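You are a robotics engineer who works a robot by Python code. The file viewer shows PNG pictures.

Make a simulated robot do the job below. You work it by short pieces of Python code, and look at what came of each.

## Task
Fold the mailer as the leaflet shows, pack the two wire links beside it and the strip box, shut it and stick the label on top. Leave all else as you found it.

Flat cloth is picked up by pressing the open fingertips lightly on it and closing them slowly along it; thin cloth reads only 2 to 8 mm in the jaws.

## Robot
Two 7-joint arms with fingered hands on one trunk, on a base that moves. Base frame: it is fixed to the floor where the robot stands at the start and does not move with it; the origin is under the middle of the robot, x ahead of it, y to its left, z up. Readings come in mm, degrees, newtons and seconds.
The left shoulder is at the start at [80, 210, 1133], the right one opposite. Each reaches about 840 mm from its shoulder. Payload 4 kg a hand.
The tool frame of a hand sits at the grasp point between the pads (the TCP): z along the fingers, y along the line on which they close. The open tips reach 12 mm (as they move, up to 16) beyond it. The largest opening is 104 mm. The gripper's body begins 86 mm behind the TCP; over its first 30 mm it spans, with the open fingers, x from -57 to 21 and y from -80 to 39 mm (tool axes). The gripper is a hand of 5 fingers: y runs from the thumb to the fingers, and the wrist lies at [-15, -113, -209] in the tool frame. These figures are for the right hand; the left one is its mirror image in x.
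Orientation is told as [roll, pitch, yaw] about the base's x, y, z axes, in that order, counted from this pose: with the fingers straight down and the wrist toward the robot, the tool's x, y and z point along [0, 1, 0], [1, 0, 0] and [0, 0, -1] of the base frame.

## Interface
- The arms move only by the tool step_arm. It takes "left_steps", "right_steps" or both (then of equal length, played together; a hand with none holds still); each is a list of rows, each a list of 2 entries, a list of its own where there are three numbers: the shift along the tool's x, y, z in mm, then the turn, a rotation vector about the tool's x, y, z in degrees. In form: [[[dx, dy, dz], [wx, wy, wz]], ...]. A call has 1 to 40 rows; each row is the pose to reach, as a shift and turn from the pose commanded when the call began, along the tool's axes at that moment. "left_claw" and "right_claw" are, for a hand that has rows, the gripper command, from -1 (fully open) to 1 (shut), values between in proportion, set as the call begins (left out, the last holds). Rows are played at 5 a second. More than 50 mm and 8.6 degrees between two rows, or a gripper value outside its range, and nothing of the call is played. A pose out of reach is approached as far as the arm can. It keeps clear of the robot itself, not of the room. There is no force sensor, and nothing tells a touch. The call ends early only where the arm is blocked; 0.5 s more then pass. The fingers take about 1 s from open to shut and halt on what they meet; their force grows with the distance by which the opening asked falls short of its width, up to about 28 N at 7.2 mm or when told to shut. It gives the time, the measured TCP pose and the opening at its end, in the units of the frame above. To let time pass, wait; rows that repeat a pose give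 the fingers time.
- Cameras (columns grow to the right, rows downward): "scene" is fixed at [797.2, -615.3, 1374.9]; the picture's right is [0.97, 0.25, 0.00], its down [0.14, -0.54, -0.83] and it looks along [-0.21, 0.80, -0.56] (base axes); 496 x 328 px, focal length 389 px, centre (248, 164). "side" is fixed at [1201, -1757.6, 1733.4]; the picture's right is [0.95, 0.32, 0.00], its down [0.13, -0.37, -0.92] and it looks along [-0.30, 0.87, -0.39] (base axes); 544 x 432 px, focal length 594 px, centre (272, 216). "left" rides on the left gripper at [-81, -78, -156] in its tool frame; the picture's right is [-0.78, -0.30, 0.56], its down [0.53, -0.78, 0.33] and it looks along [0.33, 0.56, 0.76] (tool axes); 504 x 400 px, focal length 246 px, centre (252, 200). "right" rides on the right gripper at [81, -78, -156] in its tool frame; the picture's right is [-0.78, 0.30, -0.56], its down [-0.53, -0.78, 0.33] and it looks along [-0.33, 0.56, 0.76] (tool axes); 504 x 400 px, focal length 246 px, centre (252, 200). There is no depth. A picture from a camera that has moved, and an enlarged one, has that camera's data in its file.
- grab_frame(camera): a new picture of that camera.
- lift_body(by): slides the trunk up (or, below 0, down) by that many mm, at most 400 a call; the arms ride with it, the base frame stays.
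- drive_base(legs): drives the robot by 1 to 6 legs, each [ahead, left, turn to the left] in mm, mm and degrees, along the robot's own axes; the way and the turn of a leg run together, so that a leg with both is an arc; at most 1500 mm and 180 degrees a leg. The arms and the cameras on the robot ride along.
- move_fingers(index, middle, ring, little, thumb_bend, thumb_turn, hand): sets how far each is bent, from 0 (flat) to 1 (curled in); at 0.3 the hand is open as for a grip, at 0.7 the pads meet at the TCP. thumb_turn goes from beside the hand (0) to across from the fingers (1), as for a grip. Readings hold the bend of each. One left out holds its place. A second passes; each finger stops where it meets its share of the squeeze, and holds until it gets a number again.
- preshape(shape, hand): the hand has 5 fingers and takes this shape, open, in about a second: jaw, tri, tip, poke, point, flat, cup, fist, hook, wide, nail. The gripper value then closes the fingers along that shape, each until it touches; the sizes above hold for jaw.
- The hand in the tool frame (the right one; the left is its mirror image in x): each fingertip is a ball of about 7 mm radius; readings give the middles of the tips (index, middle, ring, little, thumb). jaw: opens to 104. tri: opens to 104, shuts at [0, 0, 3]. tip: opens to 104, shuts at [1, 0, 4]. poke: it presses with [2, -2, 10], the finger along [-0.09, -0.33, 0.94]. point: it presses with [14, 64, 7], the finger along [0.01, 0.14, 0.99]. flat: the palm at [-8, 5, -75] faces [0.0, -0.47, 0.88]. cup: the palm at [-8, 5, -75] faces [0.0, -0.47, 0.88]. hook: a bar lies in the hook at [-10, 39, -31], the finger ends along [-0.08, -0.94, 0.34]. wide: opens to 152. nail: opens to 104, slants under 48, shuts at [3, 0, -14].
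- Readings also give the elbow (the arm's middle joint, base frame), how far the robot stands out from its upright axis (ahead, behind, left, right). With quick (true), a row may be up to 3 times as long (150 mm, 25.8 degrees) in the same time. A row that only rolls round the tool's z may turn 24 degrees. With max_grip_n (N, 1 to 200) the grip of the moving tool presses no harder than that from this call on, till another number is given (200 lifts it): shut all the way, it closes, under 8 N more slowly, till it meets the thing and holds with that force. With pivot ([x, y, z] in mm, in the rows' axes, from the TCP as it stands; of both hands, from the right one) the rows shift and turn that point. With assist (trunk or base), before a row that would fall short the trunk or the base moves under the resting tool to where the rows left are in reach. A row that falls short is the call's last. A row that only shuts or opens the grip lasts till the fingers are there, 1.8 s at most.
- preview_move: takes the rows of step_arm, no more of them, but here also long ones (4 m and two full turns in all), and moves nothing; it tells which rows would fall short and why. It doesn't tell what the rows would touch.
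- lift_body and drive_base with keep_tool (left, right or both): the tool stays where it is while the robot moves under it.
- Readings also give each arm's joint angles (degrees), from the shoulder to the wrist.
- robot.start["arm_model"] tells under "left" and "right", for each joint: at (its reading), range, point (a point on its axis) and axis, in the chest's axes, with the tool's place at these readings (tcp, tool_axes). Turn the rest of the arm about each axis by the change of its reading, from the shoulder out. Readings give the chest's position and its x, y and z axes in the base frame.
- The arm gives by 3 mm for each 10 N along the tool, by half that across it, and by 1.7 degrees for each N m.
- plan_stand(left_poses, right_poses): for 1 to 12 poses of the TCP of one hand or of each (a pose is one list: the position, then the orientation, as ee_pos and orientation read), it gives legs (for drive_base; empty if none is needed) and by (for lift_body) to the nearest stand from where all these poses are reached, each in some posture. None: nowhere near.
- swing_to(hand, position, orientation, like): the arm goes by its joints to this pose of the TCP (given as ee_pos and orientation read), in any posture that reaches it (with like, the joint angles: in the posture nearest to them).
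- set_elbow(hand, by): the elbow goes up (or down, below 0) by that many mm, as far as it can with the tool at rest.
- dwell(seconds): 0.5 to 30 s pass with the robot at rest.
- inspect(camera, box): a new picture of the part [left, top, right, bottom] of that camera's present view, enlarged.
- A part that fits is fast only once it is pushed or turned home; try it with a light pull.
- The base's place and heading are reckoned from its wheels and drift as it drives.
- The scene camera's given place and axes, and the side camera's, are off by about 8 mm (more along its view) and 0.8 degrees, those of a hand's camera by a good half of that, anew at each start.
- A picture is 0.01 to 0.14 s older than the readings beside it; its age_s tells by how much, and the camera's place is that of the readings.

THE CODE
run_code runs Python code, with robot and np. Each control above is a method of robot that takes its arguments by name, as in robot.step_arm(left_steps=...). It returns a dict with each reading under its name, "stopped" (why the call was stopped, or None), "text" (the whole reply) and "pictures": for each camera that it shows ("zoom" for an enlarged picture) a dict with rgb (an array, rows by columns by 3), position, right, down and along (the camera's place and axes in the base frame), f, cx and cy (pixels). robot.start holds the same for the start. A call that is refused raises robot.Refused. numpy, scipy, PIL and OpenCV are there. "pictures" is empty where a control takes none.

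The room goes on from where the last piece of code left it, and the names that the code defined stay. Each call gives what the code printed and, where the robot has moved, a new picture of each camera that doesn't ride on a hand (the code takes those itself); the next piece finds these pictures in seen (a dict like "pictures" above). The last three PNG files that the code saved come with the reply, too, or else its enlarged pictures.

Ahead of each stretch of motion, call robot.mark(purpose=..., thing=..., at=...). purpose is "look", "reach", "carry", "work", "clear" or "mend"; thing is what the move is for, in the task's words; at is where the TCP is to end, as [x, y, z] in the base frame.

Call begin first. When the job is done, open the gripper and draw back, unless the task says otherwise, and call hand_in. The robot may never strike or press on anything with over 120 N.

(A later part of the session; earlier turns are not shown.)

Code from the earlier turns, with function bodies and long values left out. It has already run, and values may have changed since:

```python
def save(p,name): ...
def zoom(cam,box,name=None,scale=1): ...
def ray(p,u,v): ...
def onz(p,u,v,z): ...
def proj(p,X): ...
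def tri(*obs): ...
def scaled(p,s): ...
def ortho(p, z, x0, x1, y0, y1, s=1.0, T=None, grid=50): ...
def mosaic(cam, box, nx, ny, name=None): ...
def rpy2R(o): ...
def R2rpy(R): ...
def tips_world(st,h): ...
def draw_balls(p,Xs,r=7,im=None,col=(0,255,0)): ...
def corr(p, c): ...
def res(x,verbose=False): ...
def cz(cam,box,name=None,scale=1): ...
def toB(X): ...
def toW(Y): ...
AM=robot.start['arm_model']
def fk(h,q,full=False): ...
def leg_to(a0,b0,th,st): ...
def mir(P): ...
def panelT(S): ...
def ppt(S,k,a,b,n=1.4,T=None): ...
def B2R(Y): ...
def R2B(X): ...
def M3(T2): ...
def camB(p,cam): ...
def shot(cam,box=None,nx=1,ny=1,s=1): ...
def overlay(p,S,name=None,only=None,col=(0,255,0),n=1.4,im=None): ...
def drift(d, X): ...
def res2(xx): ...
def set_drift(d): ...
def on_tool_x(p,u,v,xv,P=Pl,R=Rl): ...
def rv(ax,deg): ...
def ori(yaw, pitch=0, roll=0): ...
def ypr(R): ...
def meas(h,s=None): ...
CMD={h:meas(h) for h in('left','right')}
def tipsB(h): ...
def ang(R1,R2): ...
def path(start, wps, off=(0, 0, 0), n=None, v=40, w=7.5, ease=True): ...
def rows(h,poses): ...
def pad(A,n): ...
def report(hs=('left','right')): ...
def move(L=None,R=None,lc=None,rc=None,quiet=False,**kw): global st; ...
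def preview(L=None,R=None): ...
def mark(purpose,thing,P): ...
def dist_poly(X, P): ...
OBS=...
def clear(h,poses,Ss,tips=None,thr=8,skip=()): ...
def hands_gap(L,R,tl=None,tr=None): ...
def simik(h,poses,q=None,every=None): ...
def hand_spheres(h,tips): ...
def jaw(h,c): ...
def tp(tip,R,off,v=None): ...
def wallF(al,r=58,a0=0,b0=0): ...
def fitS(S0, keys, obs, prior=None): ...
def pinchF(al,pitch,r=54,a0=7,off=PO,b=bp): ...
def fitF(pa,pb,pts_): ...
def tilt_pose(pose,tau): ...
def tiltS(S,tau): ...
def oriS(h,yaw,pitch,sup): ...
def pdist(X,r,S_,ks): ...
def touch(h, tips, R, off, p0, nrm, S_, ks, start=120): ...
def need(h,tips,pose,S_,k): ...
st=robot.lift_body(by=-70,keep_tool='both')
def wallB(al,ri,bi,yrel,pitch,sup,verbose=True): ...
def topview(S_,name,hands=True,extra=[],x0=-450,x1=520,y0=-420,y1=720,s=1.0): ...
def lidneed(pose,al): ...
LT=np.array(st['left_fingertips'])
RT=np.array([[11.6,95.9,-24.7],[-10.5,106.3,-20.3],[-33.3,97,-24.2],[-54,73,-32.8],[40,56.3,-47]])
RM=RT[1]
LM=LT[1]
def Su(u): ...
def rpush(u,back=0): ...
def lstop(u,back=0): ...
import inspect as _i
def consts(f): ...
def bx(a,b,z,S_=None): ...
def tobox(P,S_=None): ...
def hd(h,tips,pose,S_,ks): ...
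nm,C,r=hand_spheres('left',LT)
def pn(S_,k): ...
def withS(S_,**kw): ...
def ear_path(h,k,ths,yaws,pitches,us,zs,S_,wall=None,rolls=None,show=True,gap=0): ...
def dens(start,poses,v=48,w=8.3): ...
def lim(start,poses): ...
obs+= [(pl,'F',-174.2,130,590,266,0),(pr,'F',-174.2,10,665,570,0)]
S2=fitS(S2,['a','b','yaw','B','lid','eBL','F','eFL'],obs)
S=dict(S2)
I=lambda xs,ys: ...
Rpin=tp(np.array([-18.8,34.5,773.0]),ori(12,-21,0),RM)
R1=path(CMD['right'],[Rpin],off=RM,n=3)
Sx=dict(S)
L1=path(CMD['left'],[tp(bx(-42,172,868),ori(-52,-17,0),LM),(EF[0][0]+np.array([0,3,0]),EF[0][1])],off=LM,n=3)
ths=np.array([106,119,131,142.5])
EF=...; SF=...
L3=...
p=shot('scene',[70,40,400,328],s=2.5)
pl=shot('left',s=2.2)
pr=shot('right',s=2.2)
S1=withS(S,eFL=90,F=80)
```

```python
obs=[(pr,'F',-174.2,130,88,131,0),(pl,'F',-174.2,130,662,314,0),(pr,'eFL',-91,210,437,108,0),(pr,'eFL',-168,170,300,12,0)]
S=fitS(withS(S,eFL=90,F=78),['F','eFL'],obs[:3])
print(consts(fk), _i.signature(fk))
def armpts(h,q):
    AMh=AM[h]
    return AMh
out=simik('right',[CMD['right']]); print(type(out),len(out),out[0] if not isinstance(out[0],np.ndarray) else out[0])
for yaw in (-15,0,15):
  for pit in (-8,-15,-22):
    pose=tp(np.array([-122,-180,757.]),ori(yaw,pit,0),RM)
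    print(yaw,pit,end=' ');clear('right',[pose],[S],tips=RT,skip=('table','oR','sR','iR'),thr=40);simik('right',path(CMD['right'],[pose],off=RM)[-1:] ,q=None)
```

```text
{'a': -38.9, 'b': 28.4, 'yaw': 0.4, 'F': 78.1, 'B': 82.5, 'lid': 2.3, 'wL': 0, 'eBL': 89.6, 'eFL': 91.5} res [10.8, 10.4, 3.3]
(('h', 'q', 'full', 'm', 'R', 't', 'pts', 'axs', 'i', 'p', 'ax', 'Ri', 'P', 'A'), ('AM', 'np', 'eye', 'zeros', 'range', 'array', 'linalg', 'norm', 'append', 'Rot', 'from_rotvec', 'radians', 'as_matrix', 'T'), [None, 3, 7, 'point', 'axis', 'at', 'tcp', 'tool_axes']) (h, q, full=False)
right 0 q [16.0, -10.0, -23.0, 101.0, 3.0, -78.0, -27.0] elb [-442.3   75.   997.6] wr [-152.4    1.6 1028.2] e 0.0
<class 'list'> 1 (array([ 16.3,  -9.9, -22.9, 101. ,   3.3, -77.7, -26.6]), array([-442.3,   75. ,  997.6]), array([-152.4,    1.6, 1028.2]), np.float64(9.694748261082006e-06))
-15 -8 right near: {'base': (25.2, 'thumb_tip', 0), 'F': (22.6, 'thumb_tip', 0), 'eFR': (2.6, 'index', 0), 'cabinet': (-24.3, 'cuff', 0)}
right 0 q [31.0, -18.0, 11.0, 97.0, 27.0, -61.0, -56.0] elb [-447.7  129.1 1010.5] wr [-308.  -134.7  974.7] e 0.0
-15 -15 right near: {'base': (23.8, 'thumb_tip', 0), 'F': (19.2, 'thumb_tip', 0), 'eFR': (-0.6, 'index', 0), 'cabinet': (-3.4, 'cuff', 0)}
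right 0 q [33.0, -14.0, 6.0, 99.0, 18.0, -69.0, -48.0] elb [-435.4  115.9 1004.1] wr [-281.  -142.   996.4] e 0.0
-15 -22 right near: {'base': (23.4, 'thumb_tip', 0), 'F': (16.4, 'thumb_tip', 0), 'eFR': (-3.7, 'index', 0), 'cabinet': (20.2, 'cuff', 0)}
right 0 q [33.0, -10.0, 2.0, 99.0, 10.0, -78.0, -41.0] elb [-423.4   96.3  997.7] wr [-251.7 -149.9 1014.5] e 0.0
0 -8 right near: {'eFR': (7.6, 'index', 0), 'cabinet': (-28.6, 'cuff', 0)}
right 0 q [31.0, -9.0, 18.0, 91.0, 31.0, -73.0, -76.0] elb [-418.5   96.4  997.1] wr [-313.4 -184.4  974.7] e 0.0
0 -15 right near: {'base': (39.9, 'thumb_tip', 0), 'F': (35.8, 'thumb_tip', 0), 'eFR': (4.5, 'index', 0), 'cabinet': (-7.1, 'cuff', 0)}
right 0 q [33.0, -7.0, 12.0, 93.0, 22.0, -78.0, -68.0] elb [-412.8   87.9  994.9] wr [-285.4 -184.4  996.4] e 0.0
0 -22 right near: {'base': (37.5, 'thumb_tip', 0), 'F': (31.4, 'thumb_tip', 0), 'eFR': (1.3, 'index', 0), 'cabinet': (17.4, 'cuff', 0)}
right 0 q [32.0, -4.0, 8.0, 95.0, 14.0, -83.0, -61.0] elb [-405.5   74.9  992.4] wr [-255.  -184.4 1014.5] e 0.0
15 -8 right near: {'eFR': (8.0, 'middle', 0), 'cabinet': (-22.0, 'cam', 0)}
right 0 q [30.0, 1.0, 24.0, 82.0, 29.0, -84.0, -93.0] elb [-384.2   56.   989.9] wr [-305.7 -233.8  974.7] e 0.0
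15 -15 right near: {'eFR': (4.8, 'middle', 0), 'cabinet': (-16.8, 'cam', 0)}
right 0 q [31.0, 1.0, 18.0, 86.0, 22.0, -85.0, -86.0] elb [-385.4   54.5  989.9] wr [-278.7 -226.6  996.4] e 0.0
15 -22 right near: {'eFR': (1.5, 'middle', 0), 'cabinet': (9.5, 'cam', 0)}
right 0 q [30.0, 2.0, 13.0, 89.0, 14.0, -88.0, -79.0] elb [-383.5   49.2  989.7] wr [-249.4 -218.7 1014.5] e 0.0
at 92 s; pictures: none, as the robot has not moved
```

```python
def boxd(X,r,k):
    lo,hi=np.array(OBS[k][0],float),np.array(OBS[k][1],float)
    d=np.linalg.norm(np.maximum(0,np.maximum(lo-X,X-hi)),axis=1)-r
    return d
nmR,CR,rR=hand_spheres('right',RT); nmL,CL,rL=hand_spheres('left',LT)
def under(h,R,S_,k,bpos,gap=3,z0=735):
    nm,C,r=(nmR,CR,rR) if h=='right' else (nmL,CL,rL); off=RM if h=='right' else LM
    tips=np.array(RT if h=='right' else LT)
    V=(C-off)@R.T
    # furthest forward with table gap
    low=V[:,2]<60
    a=-110-gap-(V[low,0]+r[low]).max()
    z=z0
    for it in range(200):
        X=V+[a,bpos,z]
        d=pdist(X,r,S_,[k,k.replace('o','s'),k.replace('o','i')])
        if d<0.3 or z>800: break
        z+=max(0.3,d*0.8)
    T=panelT(S_)
    D=np.array([[pdist(X[i:i+1],r[i:i+1],S_,[kk]) for kk in (k,k.replace('o','s'),k.replace('o','i'))] for i in range(54)])
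    i=D.min(1).argmin()
    return np.array([a,bpos,z]),nm[i],i%11,X,r
Sx=withS(S,eFR=90,eBR=90,F=84)
for yaw in (-15,0,15,30):
  for pit in (-18,-24):
    for sup in (-20,0,20):
      R=oriS('right',yaw,pit,sup)
      t,n_,i_,X,r_=under('right',R,Sx,'oR',-175)
      d=boxd(X,r_,'cabinet')
      print(yaw,pit,sup,np.round(t),n_,i_,'cab',round(d.min(),1),nmR[d.argmin()],'F',round(pdist(X,r_,Sx,['F','eFR']),1))
```

```text
-15 -18 -20 [-120. -175.  757.] middle 8 cab 9.1 cuff F 30.0
-15 -18 0 [-120. -175.  745.] index 7 cab 5.9 wrist F 15.5
-15 -18 20 [-124. -175.  740.] index 7 cab -1.9 wrist F 9.8
-15 -24 -20 [-120. -175.  750.] middle 7 cab 29.6 cuff F 27.6
-15 -24 0 [-120. -175.  735.] index 6 cab 26.1 wrist F 13.5
-15 -24 20 [-125. -175.  735.] index 6 cab 20.7 wrist F 9.7
0 -18 -20 [-120. -175.  750.] ring 8 cab -12.1 cam F 48.0
0 -18 0 [-120. -175.  758.] middle 8 cab 4.8 cuff F 31.0
0 -18 20 [-120. -175.  742.] index 7 cab -0.6 wrist F 19.4
0 -24 -20 [-120. -175.  743.] ring 7 cab 7.3 cam F 45.4
0 -24 0 [-120. -175.  750.] middle 7 cab 26.0 cuff F 27.7
0 -24 20 [-120. -175.  735.] index 6 cab 22.1 wrist F 16.3
15 -18 -20 [-125. -175.  748.] little_tip 10 cab -22.0 cam F 57.2
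15 -18 0 [-120. -175.  757.] middle 8 cab -4.4 cam F 47.5
15 -18 20 [-120. -175.  750.] index 8 cab 8.7 cuff F 33.1
15 -24 -20 [-126. -175.  735.] little 8 cab -15.4 cam F 59.2
15 -24 0 [-120. -175.  750.] middle 7 cab 16.9 cam F 43.7
15 -24 20 [-120. -175.  742.] index 7 cab 28.8 cuff F 29.0
30 -18 -20 [-131. -175.  735.] little 8 cab -22.0 cam F 70.4
30 -18 0 [-125. -175.  756.] ring 8 cab -17.6 cam F 55.9
30 -18 20 [-120. -175.  753.] middle 7 cab 15.1 cam F 47.8
30 -24 -20 [-133. -175.  735.] little 8 cab -22.0 cam F 69.1
30 -24 0 [-125. -175.  737.] little 8 cab -1.3 cam F 58.9
30 -24 20 [-120. -175.  749.] middle 7 cab 35.6 cam F 42.7
at 92 s; pictures: none, as the robot has not moved
```

```python
ths=np.array([0,15,30,45,60,75,90,105,118,130,141.])
I=lambda xs,ys: np.interp(ths,xs,ys)
EB,SB=ear_path('right','eBR',ths,I([0,90,141],[70,48,28]),I([0,60,141],[-17,-18,-18]),I([0,141],[60,60]),I([0,141],[42,38]),S,wall=I([0,30,100,141],[83,87,87,84]))
clear('right',EB,SB,tips=RT,skip=('eBR',),thr=12)
dz=45
simik('right',[(P-[0,0,dz],R) for P,R in EB],every=5)
Lpin=tp(bx(15,50,773),ori(-55,-21,0),LM)
Lact=tp(bx(17,48,787),ori(-55,-17.5,0),LM)
clear('left',[Lact],S,tips=LT,skip=('base','table'),thr=30)
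simik('left',[(Lpin[0]-[0,0,dz],Lpin[1])])
hands_gap([Lact],EB,LT,RT)
EF,SF=ear_path('right','eFR',ths,I([0,45,90,141],[26,40,58,80]),I([0,60,141],[-17,-17,-17]),I([0,50,90,141],[58,54,52,52]),I([0,141],[58,60]),withS(S,eBR=90,B=84),wall=I([0,30,141],[78,84,83]))
clear('right',EF,SF,tips=RT,skip=('eFR',),thr=12)
simik('right',[(P-[0,0,dz],R) for P,R in EF],every=5)
hands_gap([Lact],EF,LT,RT)
```

```text
0.0 thumb_tip u 80 z 850 tip [ 165. -189.  810.]
15.0 thumb_tip u 87 z 854 tip [ 139. -200.  813.]
30.0 index u 66 z 839 tip [  90. -189.  816.]
45.0 index_tip u 60 z 824 tip [  76. -182.  817.]
60.0 index_tip u 60 z 824 tip [  64. -173.  817.]
75.0 index_tip u 60 z 824 tip [  55. -161.  817.]
90.0 index_tip u 60 z 824 tip [  50. -147.  817.]
105.0 index_tip u 62 z 825 tip [  48. -133.  817.]
118.0 index_tip u 68 z 827 tip [  46. -118.  819.]
130.0 middle_tip u 53 z 822 tip [  44. -102.  822.]
141.0 middle_tip u 58 z 823 tip [ 48. -90. 823.]
right near: {}
right 0 q [-89.0, 124.0, 134.0, 147.0, 164.0, -115.0, -78.0] elb [-484.2 -176.7 1471.8] wr [-723.8 -317.7 1357.4] e 6.315
right 5 q [19.0, 116.0, 147.0, 80.0, 164.0, -48.0, -97.0] elb [-172.  -115.5 1438.4] wr [-166.2 -329.2 1227. ] e 2.464
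right 10 q [-15.0, 84.0, 147.0, 86.0, 116.0, 46.0, 38.0] elb [ -82.3   24.  1276.8] wr [-121.1 -137.1 1025.9] e 0.0
left near: {'eBL': (5.4, 'palm', 0), 'eFL': (10.4, 'thumb', 0)}
left 0 q [-31.0, -0.0, -9.0, 85.0, -2.0, -69.0, 6.0] elb [-248.7  453.5  990.2] wr [-99.5 192.6 983.3] e 0.0
hands (110.2, 'thumb_tip', 'thumb_tip', 10)
0.0 ring_tip u 60 z 837 tip [-110. -167.  831.]
15.0 middle_tip u 46 z 837 tip [ -92. -176.  837.]
30.0 middle_tip u 54 z 841 tip [ -73. -181.  841.]
45.0 middle_tip u 55 z 843 tip [ -60. -175.  843.]
60.0 middle_tip u 58 z 843 tip [ -47. -166.  843.]
75.0 index_tip u 44 z 848 tip [ -31. -156.  841.]
90.0 index_tip u 50 z 847 tip [ -21. -143.  840.]
105.0 index_tip u 52 z 847 tip [ -18. -127.  840.]
118.0 index_tip u 52 z 847 tip [ -20. -112.  839.]
130.0 index_tip u 52 z 846 tip [ -25. -100.  839.]
141.0 index_tip u 52 z 846 tip [-32. -90. 839.]
right near: {'eBR': (-0.4, 'little_tip', 10), 'F': (5.0, 'thumb_tip', 10)}
right 0 q [28.0, -2.0, 20.0, 95.0, 20.0, -95.0, -93.0] elb [-394.8   65.1  990.8] wr [-284.5 -211.8 1030.5] e 0.0
right 5 q [23.0, 18.0, 13.0, 77.0, 15.0, -100.0, -106.0] elb [-325.7   -6.5  998.6] wr [-159.7 -253.6 1041.1] e 0.0
right 10 q [18.0, 21.0, 5.0, 72.0, 15.0, -104.0, -121.0] elb [-310.7  -13.  1003. ] wr [ -91.4 -215.6 1038.5] e 0.001
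hands (126.6, 'index_tip', 'middle_tip', 10)
at 92 s; pictures: none, as the robot has not moved
```

```python
EB,SB=ear_path('right','eBR',ths,I([0,90,141],[72,50,30]),I([0,60,141],[-15,-18,-18]),I([0,30,60,141],[66,63,60,60]),I([0,30,75,141],[50,46,40,38]),S,wall=I([0,30,100,141],[83,87,87,84]),rolls=I([0,45,141],[-18,0,0]))
clear('right',EB,SB,tips=RT,skip=('eBR',),thr=12)
Lpin=tp(bx(15,34,773),ori(-55,-21,0),LM)
Lact=tp(bx(17,32,787),ori(-55,-17.5,0),LM)
clear('left',[Lact],S,tips=LT,skip=('base','table'),thr=30)
up=lambda p_:(p_[0]+[0,0,dz],p_[1])
R0_=up(CMD['right']);L0_=up(CMD['left'])
t0=tobox(EB[0][0]+EB[0][1]@RM);print(t0)
R1=path(R0_,[tp(bx(22,-90,828),oriS('right',32,-19,-4),RM),tp(bx(40,-200,832),oriS('right',54,-17,-10),RM),tp(bx(80,-236,832),oriS('right',66,-15,-15),RM),tp(bx(126,-232,830),oriS('right',72,-15,-18),RM),tp(bx(132,-205,827),oriS('right',72,-15,-18),RM),(EB[0][0]+[3,0,0],EB[0][1])],off=RM,v=40)
print(len(R1),lim(R0_,R1))
clear('right',R1,S,tips=RT,thr=15)
L1=path(L0_,[tp(bx(2,80,905),ori(-56,-19,0),LM),tp(bx(13,38,835),ori(-55,-21,0),LM),tp(bx(15,34,795),ori(-55,-21,0),LM),Lpin],off=LM,n=len(R1)-2)
clear('left',L1,S,tips=LT,skip=('base','table'),thr=15)
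hands_gap(L1,R1,LT,RT)
o=simik('right',[(P-[0,0,dz],R) for P,R in R1+EB],every=4)
```

```text
0.0 index u 76 z 851 tip [ 131. -188.  826.]
15.0 index u 75 z 852 tip [ 110. -191.  825.]
30.0 index u 69 z 843 tip [  89. -189.  823.]
45.0 index_tip u 62 z 827 tip [  75. -183.  820.]
60.0 index_tip u 60 z 826 tip [  64. -172.  818.]
75.0 index_tip u 60 z 824 tip [  56. -160.  817.]
90.0 index_tip u 60 z 824 tip [  51. -146.  817.]
105.0 index_tip u 63 z 825 tip [  47. -132.  818.]
118.0 index_tip u 70 z 828 tip [  44. -116.  820.]
130.0 middle_tip u 55 z 823 tip [  43. -101.  823.]
141.0 middle_tip u 59 z 823 tip [ 47. -90. 823.]
right near: {}
left near: {'eBL': (16.9, 'palm', 0), 'eFL': (19.6, 'palm', 0)}
[ 131.1 -188.5  826.1]
12 [44.1  7.4]
right near: {'eBR': (2.4, 'index', 11)}
left near: {}
hands (93.6, 'thumb_tip', 'cam', 0)
right 0 q [18.0, -7.0, -17.0, 99.0, 9.0, -80.0, -41.0] elb [-427.8   69.1  994.4] wr [-150.7  -41.7 1030.4] e 0.0
right 4 q [29.0, 17.0, -6.0, 76.0, 21.0, -90.0, -90.0] elb [-338.9  -12.4  997.3] wr [-120.7 -216.  1033.3] e 0.0
right 8 q [29.0, 55.0, -7.0, 17.0, 28.0, -78.0, -130.0] elb [-232.4 -139.5 1101.3] wr [ -32.9 -352.1 1027.9] e 0.0
right 12 q [-107.0, 26.0, 147.0, 82.0, 164.0, 64.0, -78.0] elb [-448.8 -139.  1058.2] wr [-158.  -195.3 1006.6] e 1.688
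right 16 q [-107.0, -20.0, 145.0, 86.0, 164.0, 110.0, 104.0] elb [-399.9  -59.4 1007. ] wr [-219.9 -287.4 1084.4] e 2.14
right 20 q [-107.0, -20.0, 119.0, 90.0, 164.0, 101.0, 126.0] elb [-398.7   21.6  990.5] wr [-170.8 -159.  1066.9] e 1.28
right 22 q [-107.0, -9.0, 118.0, 96.0, 164.0, 95.0, 128.0] elb [-398.8   28.7  990.2] wr [-166.9 -141.4 1077.9] e 1.17
at 92 s; pictures: none, as the robot has not moved
```

```python
EB,SB=ear_path('right','eBR',ths,I([0,90,141],[64,48,30]),I([0,60,141],[-16,-18,-18]),I([0,30,60,141],[66,63,60,60]),I([0,30,75,141],[52,48,40,38]),S,wall=I([0,30,100,141],[83,87,87,84]),rolls=I([0,60,141],[-22,0,0]))
clear('right',EB,SB,tips=RT,skip=('eBR',),thr=12)
t0=tobox(EB[0][0]+EB[0][1]@RM);print(t0)
R0_=CMD['right'];L0_=CMD['left']
R1=path(R0_,[tp(bx(22,0,803),oriS('right',15,-21,0),RM),tp(bx(24,-80,826),oriS('right',30,-19,-6),RM),tp(bx(42,-200,832),oriS('right',50,-17,-14),RM),tp(bx(85,-234,832),oriS('right',60,-16,-20),RM),tp(bx(132,-226,831),oriS('right',64,-16,-22),RM),tp(bx(140,-203,829),oriS('right',64,-16,-22),RM),(EB[0][0]+[3,0,0],EB[0][1])],off=RM,v=40)
print(len(R1),lim(R0_,R1))
clear('right',R1[2:],S,tips=RT,thr=15)
print([round(pdist(P+CR@R.T,rR,S,['eBR']),1) for P,R in R1])
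L1=path(L0_,[tp(bx(2,85,885),ori(-56,-19,0),LM),tp(bx(13,40,835),ori(-55,-21,0),LM),tp(bx(15,34,795),ori(-55,-21,0),LM),Lpin],off=LM,n=len(R1)-2)
clear('left',L1,S,tips=LT,skip=('base','table'),thr=15)
hands_gap(L1,R1,LT,RT)
o=simik('right',R1+EB,every=4)
preview(L1,R1+EB)
```

```text
0.0 index u 75 z 853 tip [ 133. -191.  828.]
15.0 index u 75 z 854 tip [ 112. -193.  828.]
30.0 index u 74 z 853 tip [  90. -190.  826.]
45.0 index_tip u 62 z 829 tip [  75. -183.  822.]
60.0 index_tip u 60 z 827 tip [  64. -174.  819.]
75.0 index_tip u 60 z 824 tip [  55. -161.  817.]
90.0 index_tip u 60 z 824 tip [  50. -147.  817.]
105.0 index_tip u 62 z 825 tip [  48. -133.  817.]
118.0 index_tip u 69 z 827 tip [  45. -117.  820.]
130.0 middle_tip u 55 z 823 tip [  43. -101.  823.]
141.0 middle_tip u 59 z 823 tip [ 47. -90. 823.]
right near: {}
[ 133.4 -190.5  828.4]
12 [46.1  7.4]
right near: {'eBR': (2.4, 'index', 9)}
[np.float64(106.1), np.float64(86.2), np.float64(67.2), np.float64(54.5), np.float64(47.7), np.float64(41.5), np.float64(33.6), np.float64(25.5), np.float64(22.1), np.float64(14.6), np.float64(16.1), np.float64(2.4)]
left near: {}
hands (74.6, 'index_tip', 'thumb', 0)
right 0 q [17.0, -7.0, -21.0, 105.0, 6.0, -85.0, -33.0] elb [-429.1   66.6  994.4] wr [-148.2  -17.2 1061. ] e 0.0
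right 4 q [29.0, 14.0, -8.0, 88.0, 20.0, -96.0, -83.0] elb [-348.1   -2.6  994.5] wr [-127.5 -189.2 1077.6] e 0.0
right 8 q [32.0, 45.0, -9.0, 44.0, 28.0, -89.0, -120.0] elb [-262.8 -118.8 1064.6] wr [ -52.4 -333.2 1075.7] e 0.0
right 12 q [22.0, 57.0, -10.0, 22.0, 31.0, -80.0, -127.0] elb [-205.3 -123.3 1110.2] wr [  31.  -305.1 1071.5] e 0.0
right 16 q [29.0, 34.0, -9.0, 60.0, 24.0, -95.0, -93.0] elb [-285.4  -74.2 1029.5] wr [ -59.4 -268.9 1066.8] e 0.0
right 20 q [26.0, 16.0, -8.0, 84.0, 21.0, -95.0, -74.0] elb [-339.6   -7.1  996.3] wr [-108.3 -185.6 1067.4] e 0.0
right 22 q [22.0, 10.0, -9.0, 92.0, 18.0, -93.0, -61.0] elb [-361.5   17.4  991.1] wr [-118.8 -141.1 1071.1] e 0.0
every row is in reach
left fingertips at the last pose, as now bent (base frame): [[546.0, -44.0, 780.0], [553.0, -23.0, 773.0], [542.0, 1.0, 777.0], [531.0, 23.0, 799.0], [516.0, -73.0, 816.0]]
right fingertips at the last pose, as now bent (base frame): [[648.0, -73.0, 831.0], [671.0, -67.0, 823.0], [693.0, -76.0, 829.0], [712.0, -98.0, 845.0], [617.0, -101.0, 864.0]]
at 92 s; pictures: scene, side
```

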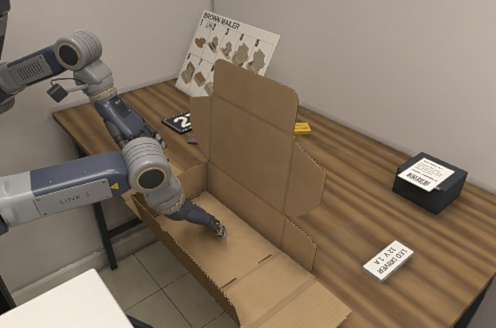

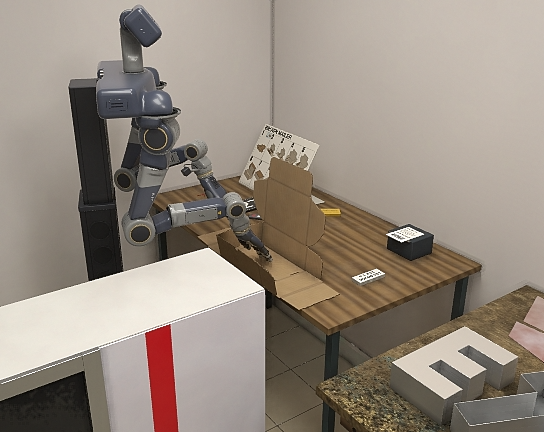

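```python
R3=path(EB[-1],[tp(bx(44,-116,818),ori(38,-18,0),RM),tp(bx(44,-146,815),ori(42,-18,0),RM),tp(bx(15,-170,826),ori(40,-18,0),RM),tp(bx(-25,-174,845),ori(35,-18,0),RM)],off=RM,n=6)
clear('right',R3,withS(S,eBR=90,B=85),tips=RT,thr=15,skip=('eBR',))
mark('reach','mailer: back-right ear',R1[-1][0])
move(L1,R1)
eL=meas('left')[0]-CMD['left'][0]
print(np.round(tipsB('left'),1).tolist())
if eL[2]>5 and st['stopped'] is None:
    mark('work','mailer: back-right ear',EB[-1][0])
    move([CMD['left']],dens(CMD['right'],EB[1:]+[EB[-1]]+R3))
p=shot('scene',[70,40,400,328],s=2.5)
pl=shot('left',s=2.2);pr=shot('right',s=2.2)
S1=withS(S,eBR=90)
overlay(p,S1,'a.png');overlay(pl,S1,'b.png');overlay(pr,S1,'c.png')
```

```text
right near: {}
left P [-91.5 138.2 795.3] ypr [-55.1 -18.    0.2] err [ 2.4 -4.5  3.1] 3.0 gap 0.0 q [-33.0, 1.0, -10.0, 93.0, -3.0, -75.0, 8.0] elbow [-241.   446.8  990.5]
right P [  72.4 -264.2  839.4] ypr [ 82.9 -18.2 -12. ] err [-0.4  2.   0. ] 0.3 gap 96.0 q [22.0, 56.0, -11.0, 25.0, 32.0, -80.0, -126.0] elbow [-204.8 -124.7 1103.9]
t 94.7 stopped None chest z 1290.5
[[-45.0, 49.6, 788.2], [-16.6, 50.0, 786.4], [-8.0, 74.5, 789.0], [1.2, 101.7, 806.4], [-85.6, 58.7, 822.3]]
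at 95 s; pictures: scene, side, a.png, b.png, c.png
```

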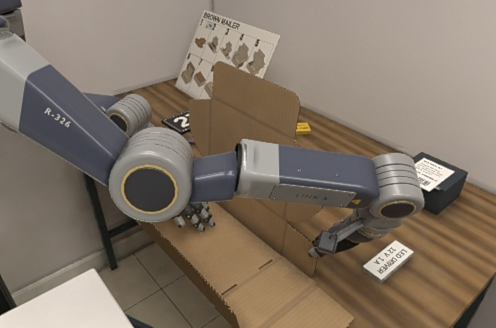

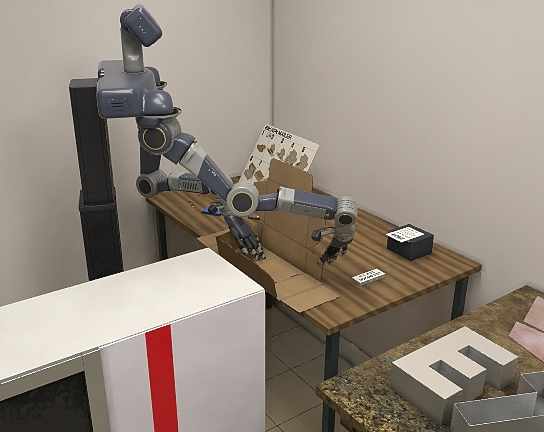

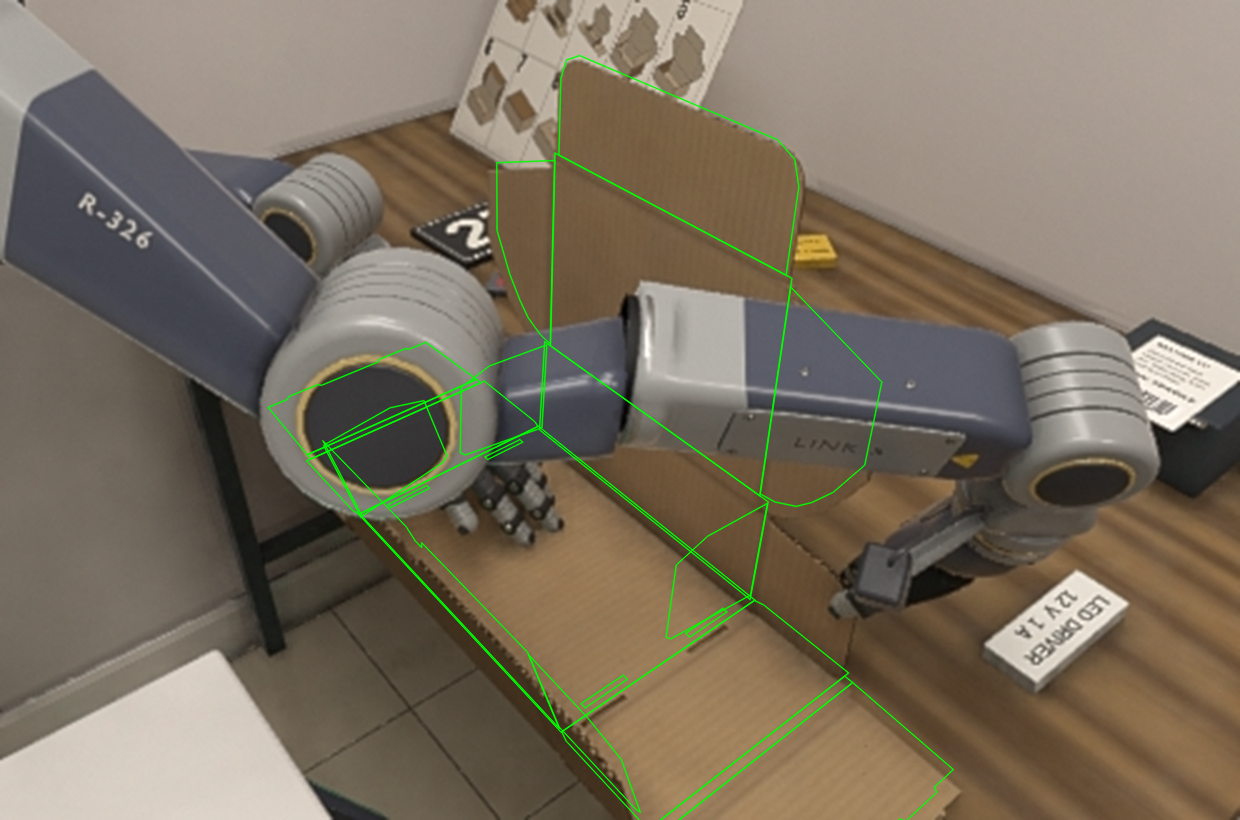

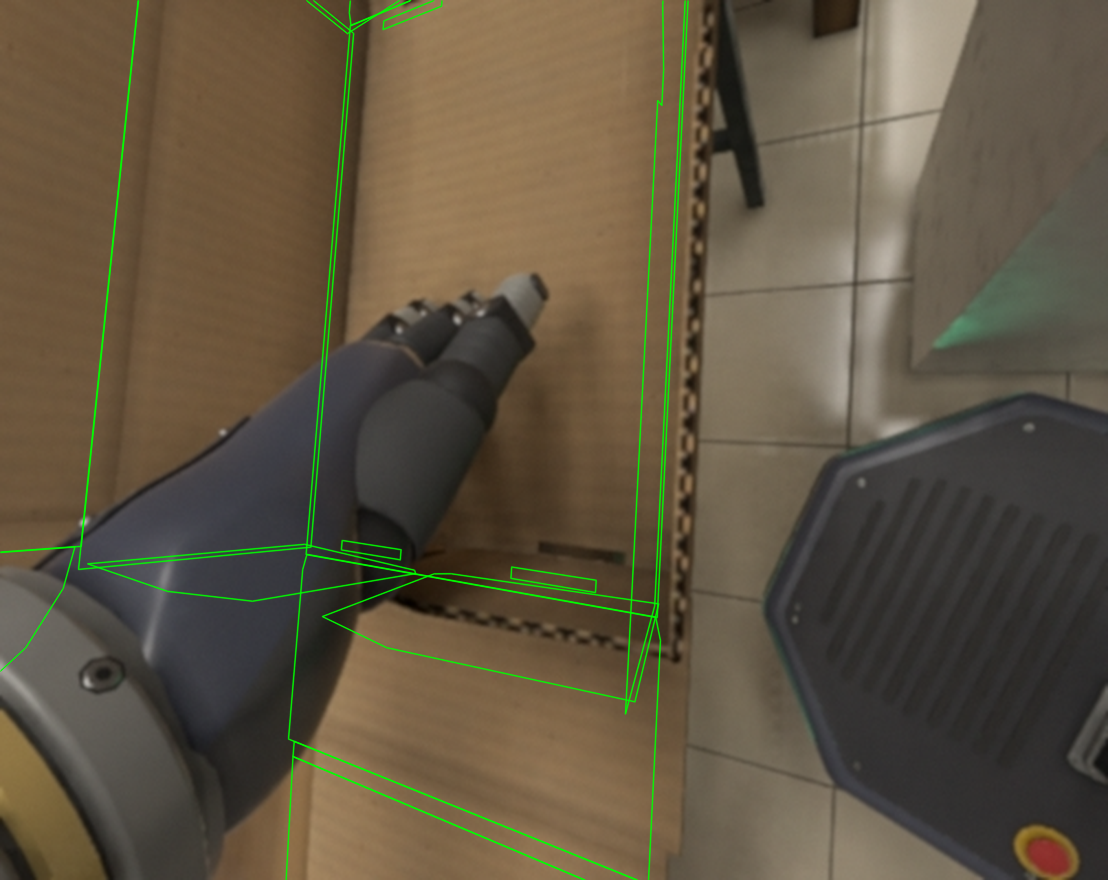

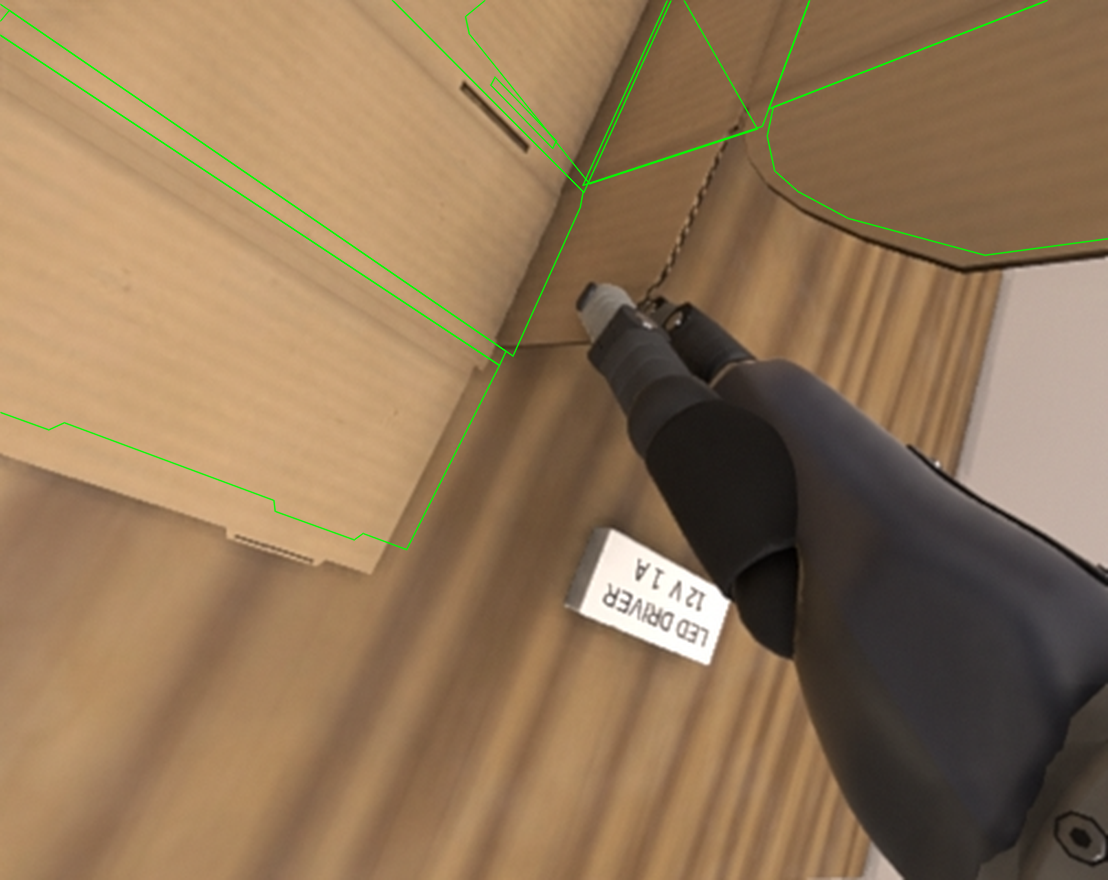

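```python
obs=[(pr,'iR',80.6,-312.3,372,573),(pr,'base',63.5,-126.4,527,150),(pr,'base',28,-126.4,463,86),(pr,'eBR',91,-212,497,347,0),(pr,'wR',248,-200,965,270,0),
(pl,'base',-63.5,126.4,626,557),(pl,'base',-28,126.4,540,547),(pl,'F',-174.2,130,678,658,0),(p,'base',63.5,-126.4,725,629),(p,'base',-28,-126.4,624,697),(p,'iR',80.6,-312.3,960,790),(p,'wL',308,200,489,171),(pl,'eFL',-168,186,430,611,0)]
S2=fitS(withS(S,a=-48,b=18),['a','b','yaw','B','lid','F','eFL'],obs)
overlay(p,S2,'a.png');overlay(pl,S2,'b.png');overlay(pr,S2,'c.png')
clear('left',[meas('left')],S2,skip=('base','table'),thr=30)
print(st['left_bend'],np.round(np.array(st['left_fingertips'])-LT,1).tolist())
```

```text
{'a': -49.4, 'b': 16.5, 'yaw': 0.8, 'F': 80.3, 'B': 83.3, 'lid': 2.0, 'wL': 0, 'eBL': 89.6, 'eFL': 90.0} res [2.7, 2.2, 2.8, 1.0, 3.3, 1.9, 2.0, 0.9, 2.9, 1.5, 0.2, 1.0, 8.0]
left near: {'B': (28.9, 'little_tip', 0), 'eBL': (6.5, 'palm', 0), 'eFL': (14.2, 'thumb', 0)}
[0.0, 0.0, 0.0, 0.0, 0.32, 0.0] [[-0.5, -0.6, 0.0], [-0.2, 6.7, -7.2], [-1.2, -0.2, -0.3], [0.0, 0.0, 0.0], [0.2, -0.4, -0.2]]
at 95 s; pictures: a.png, b.png, c.png
```

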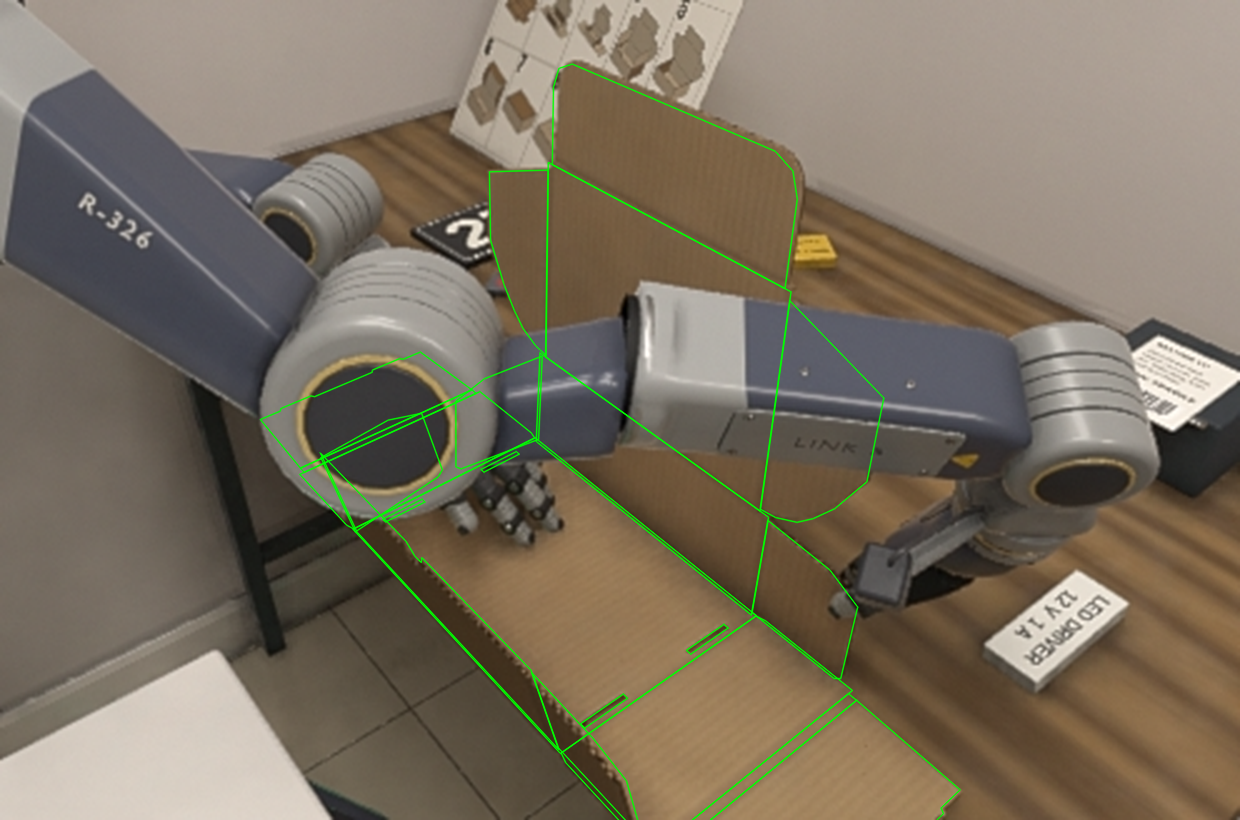

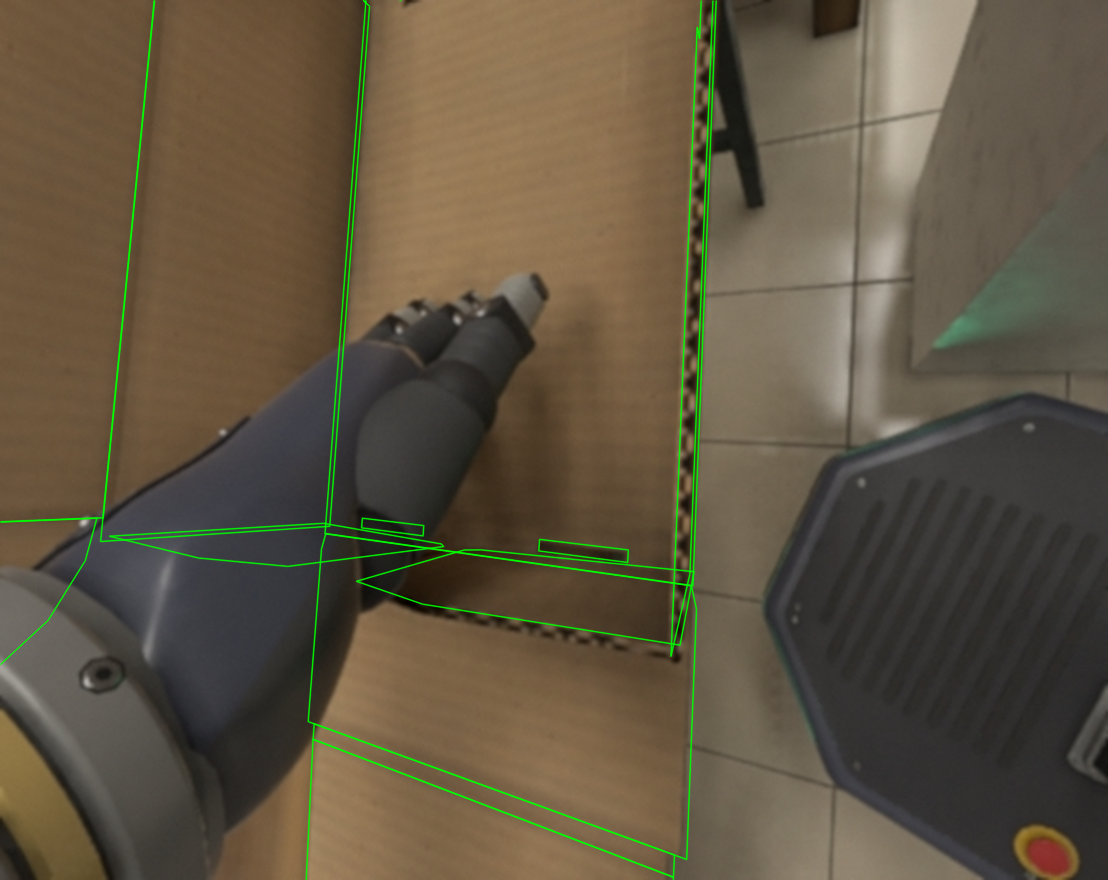

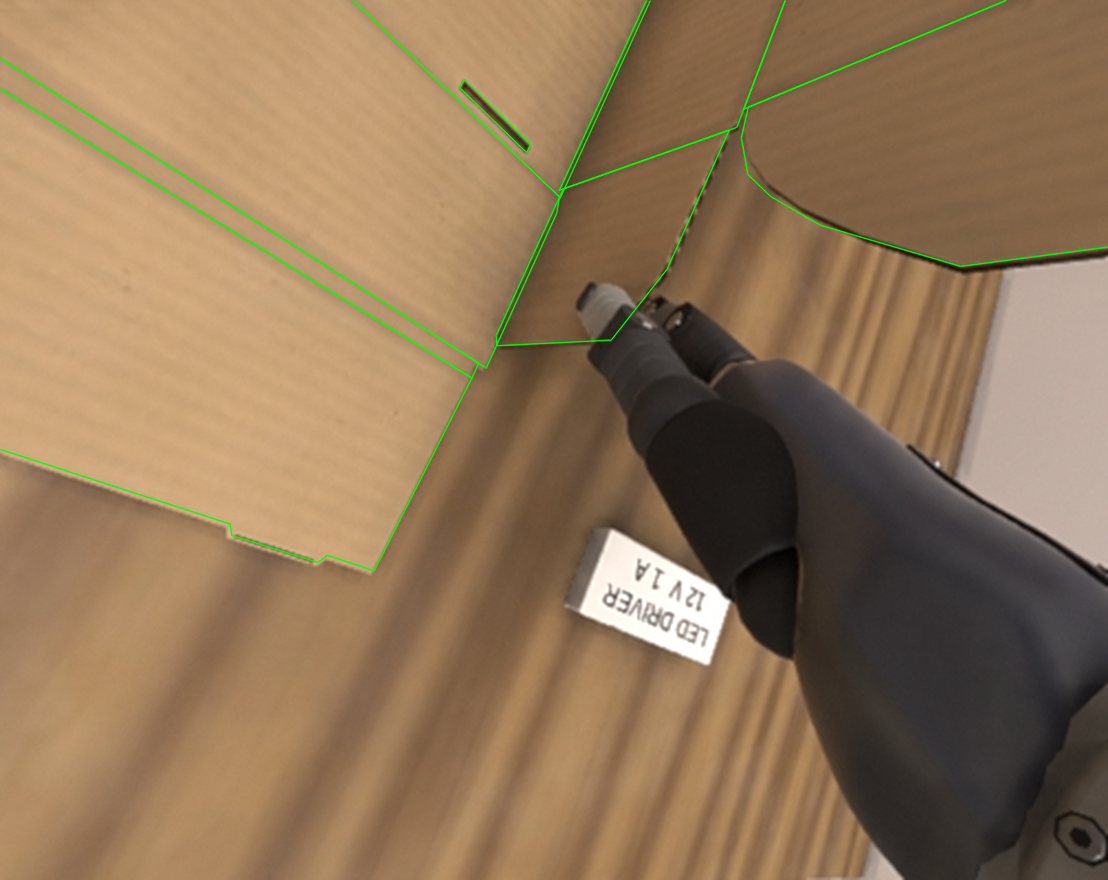

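```python
S=dict(S2);S['F']=78.5
EB,SB=ear_path('right','eBR',ths,I([0,90,141],[64,48,30]),I([0,60,141],[-16,-18,-18]),I([0,30,60,141],[62,61,60,60]),I([0,30,75,141],[52,48,40,38]),S,wall=I([0,30,100,141],[83,87,87,84]),rolls=I([0,60,141],[-22,0,0]))
print(pdist(meas('right')[0]+CR@meas('right')[1].T,rR,S,['eBR']))
clear('right',EB,SB,tips=RT,skip=('eBR',),thr=12)
R3=path(EB[-1],[tp(bx(44,-116,818),ori(38,-18,0),RM),tp(bx(44,-146,815),ori(42,-18,0),RM),tp(bx(15,-170,826),ori(40,-18,0),RM),tp(bx(-25,-174,845),ori(35,-18,0),RM)],off=RM,n=6)
tL=CMD['left'][0]+CMD['left'][1]@LM
Lpin=tp(tL+[1,-1.5,-4],ori(-55,-25,0),LM)
L1=path(CMD['left'],[Lpin],off=LM,n=2)
RR=dens(CMD['right'],[EB[0]]+EB[1:]+[EB[-1]]+R3)
hands_gap([meas('left')],RR,LT,RT)
mark('work','mailer: back-right ear',EB[-1][0])
move(L1,RR)
print(np.round(tipsB('left'),1).tolist())
p=shot('scene',[70,40,400,328],s=2.5)
pl=shot('left',s=2.2);pr=shot('right',s=2.2)
S1=withS(S,eBR=90)
overlay(p,S1,'a.png');overlay(pl,S1,'b.png');overlay(pr,S1,'c.png')
```

```text
0.0 thumb_tip u 88 z 855 tip [ 160. -187.  825.]
15.0 index u 72 z 854 tip [ 112. -190.  828.]
30.0 index u 72 z 853 tip [  91. -188.  826.]
45.0 index_tip u 61 z 829 tip [  76. -182.  822.]
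60.0 index_tip u 60 z 827 tip [  64. -174.  819.]
75.0 index_tip u 60 z 824 tip [  55. -161.  817.]
90.0 index_tip u 60 z 824 tip [  50. -147.  817.]
105.0 index_tip u 62 z 825 tip [  48. -133.  817.]
118.0 index_tip u 69 z 827 tip [  45. -117.  820.]
130.0 middle_tip u 55 z 823 tip [  43. -101.  823.]
141.0 middle_tip u 59 z 823 tip [ 47. -90. 823.]
4.088189115254863
right near: {}
hands (103.3, 'thumb_tip', 'thumb_tip', 11)
left P [-86.7 131.  805. ] ypr [-55.3 -20.2   0.5] err [ 5.2 -8.9  9.4] 4.8 gap 0.0 q [-33.0, 4.0, -10.0, 91.0, -2.0, -79.0, 8.0] elbow [-230.2  431.5  988.3]
right P [-166.  -210.5  858.5] ypr [ 34.9 -18.    0.1] err [-0.   0.3 -0. ] 0.1 gap 0.0 q [39.0, 15.0, -3.0, 90.0, 20.0, -105.0, -86.0] elbow [-351.3   -9.5  994.1]
t 99.7 stopped None chest z 1290.9
[[-40.7, 42.6, 794.0], [-16.6, 49.8, 787.2], [-3.8, 67.6, 793.8], [6.0, 93.9, 813.2], [-80.7, 50.6, 829.2]]
at 100 s; pictures: scene, side, a.png, b.png, c.png
```

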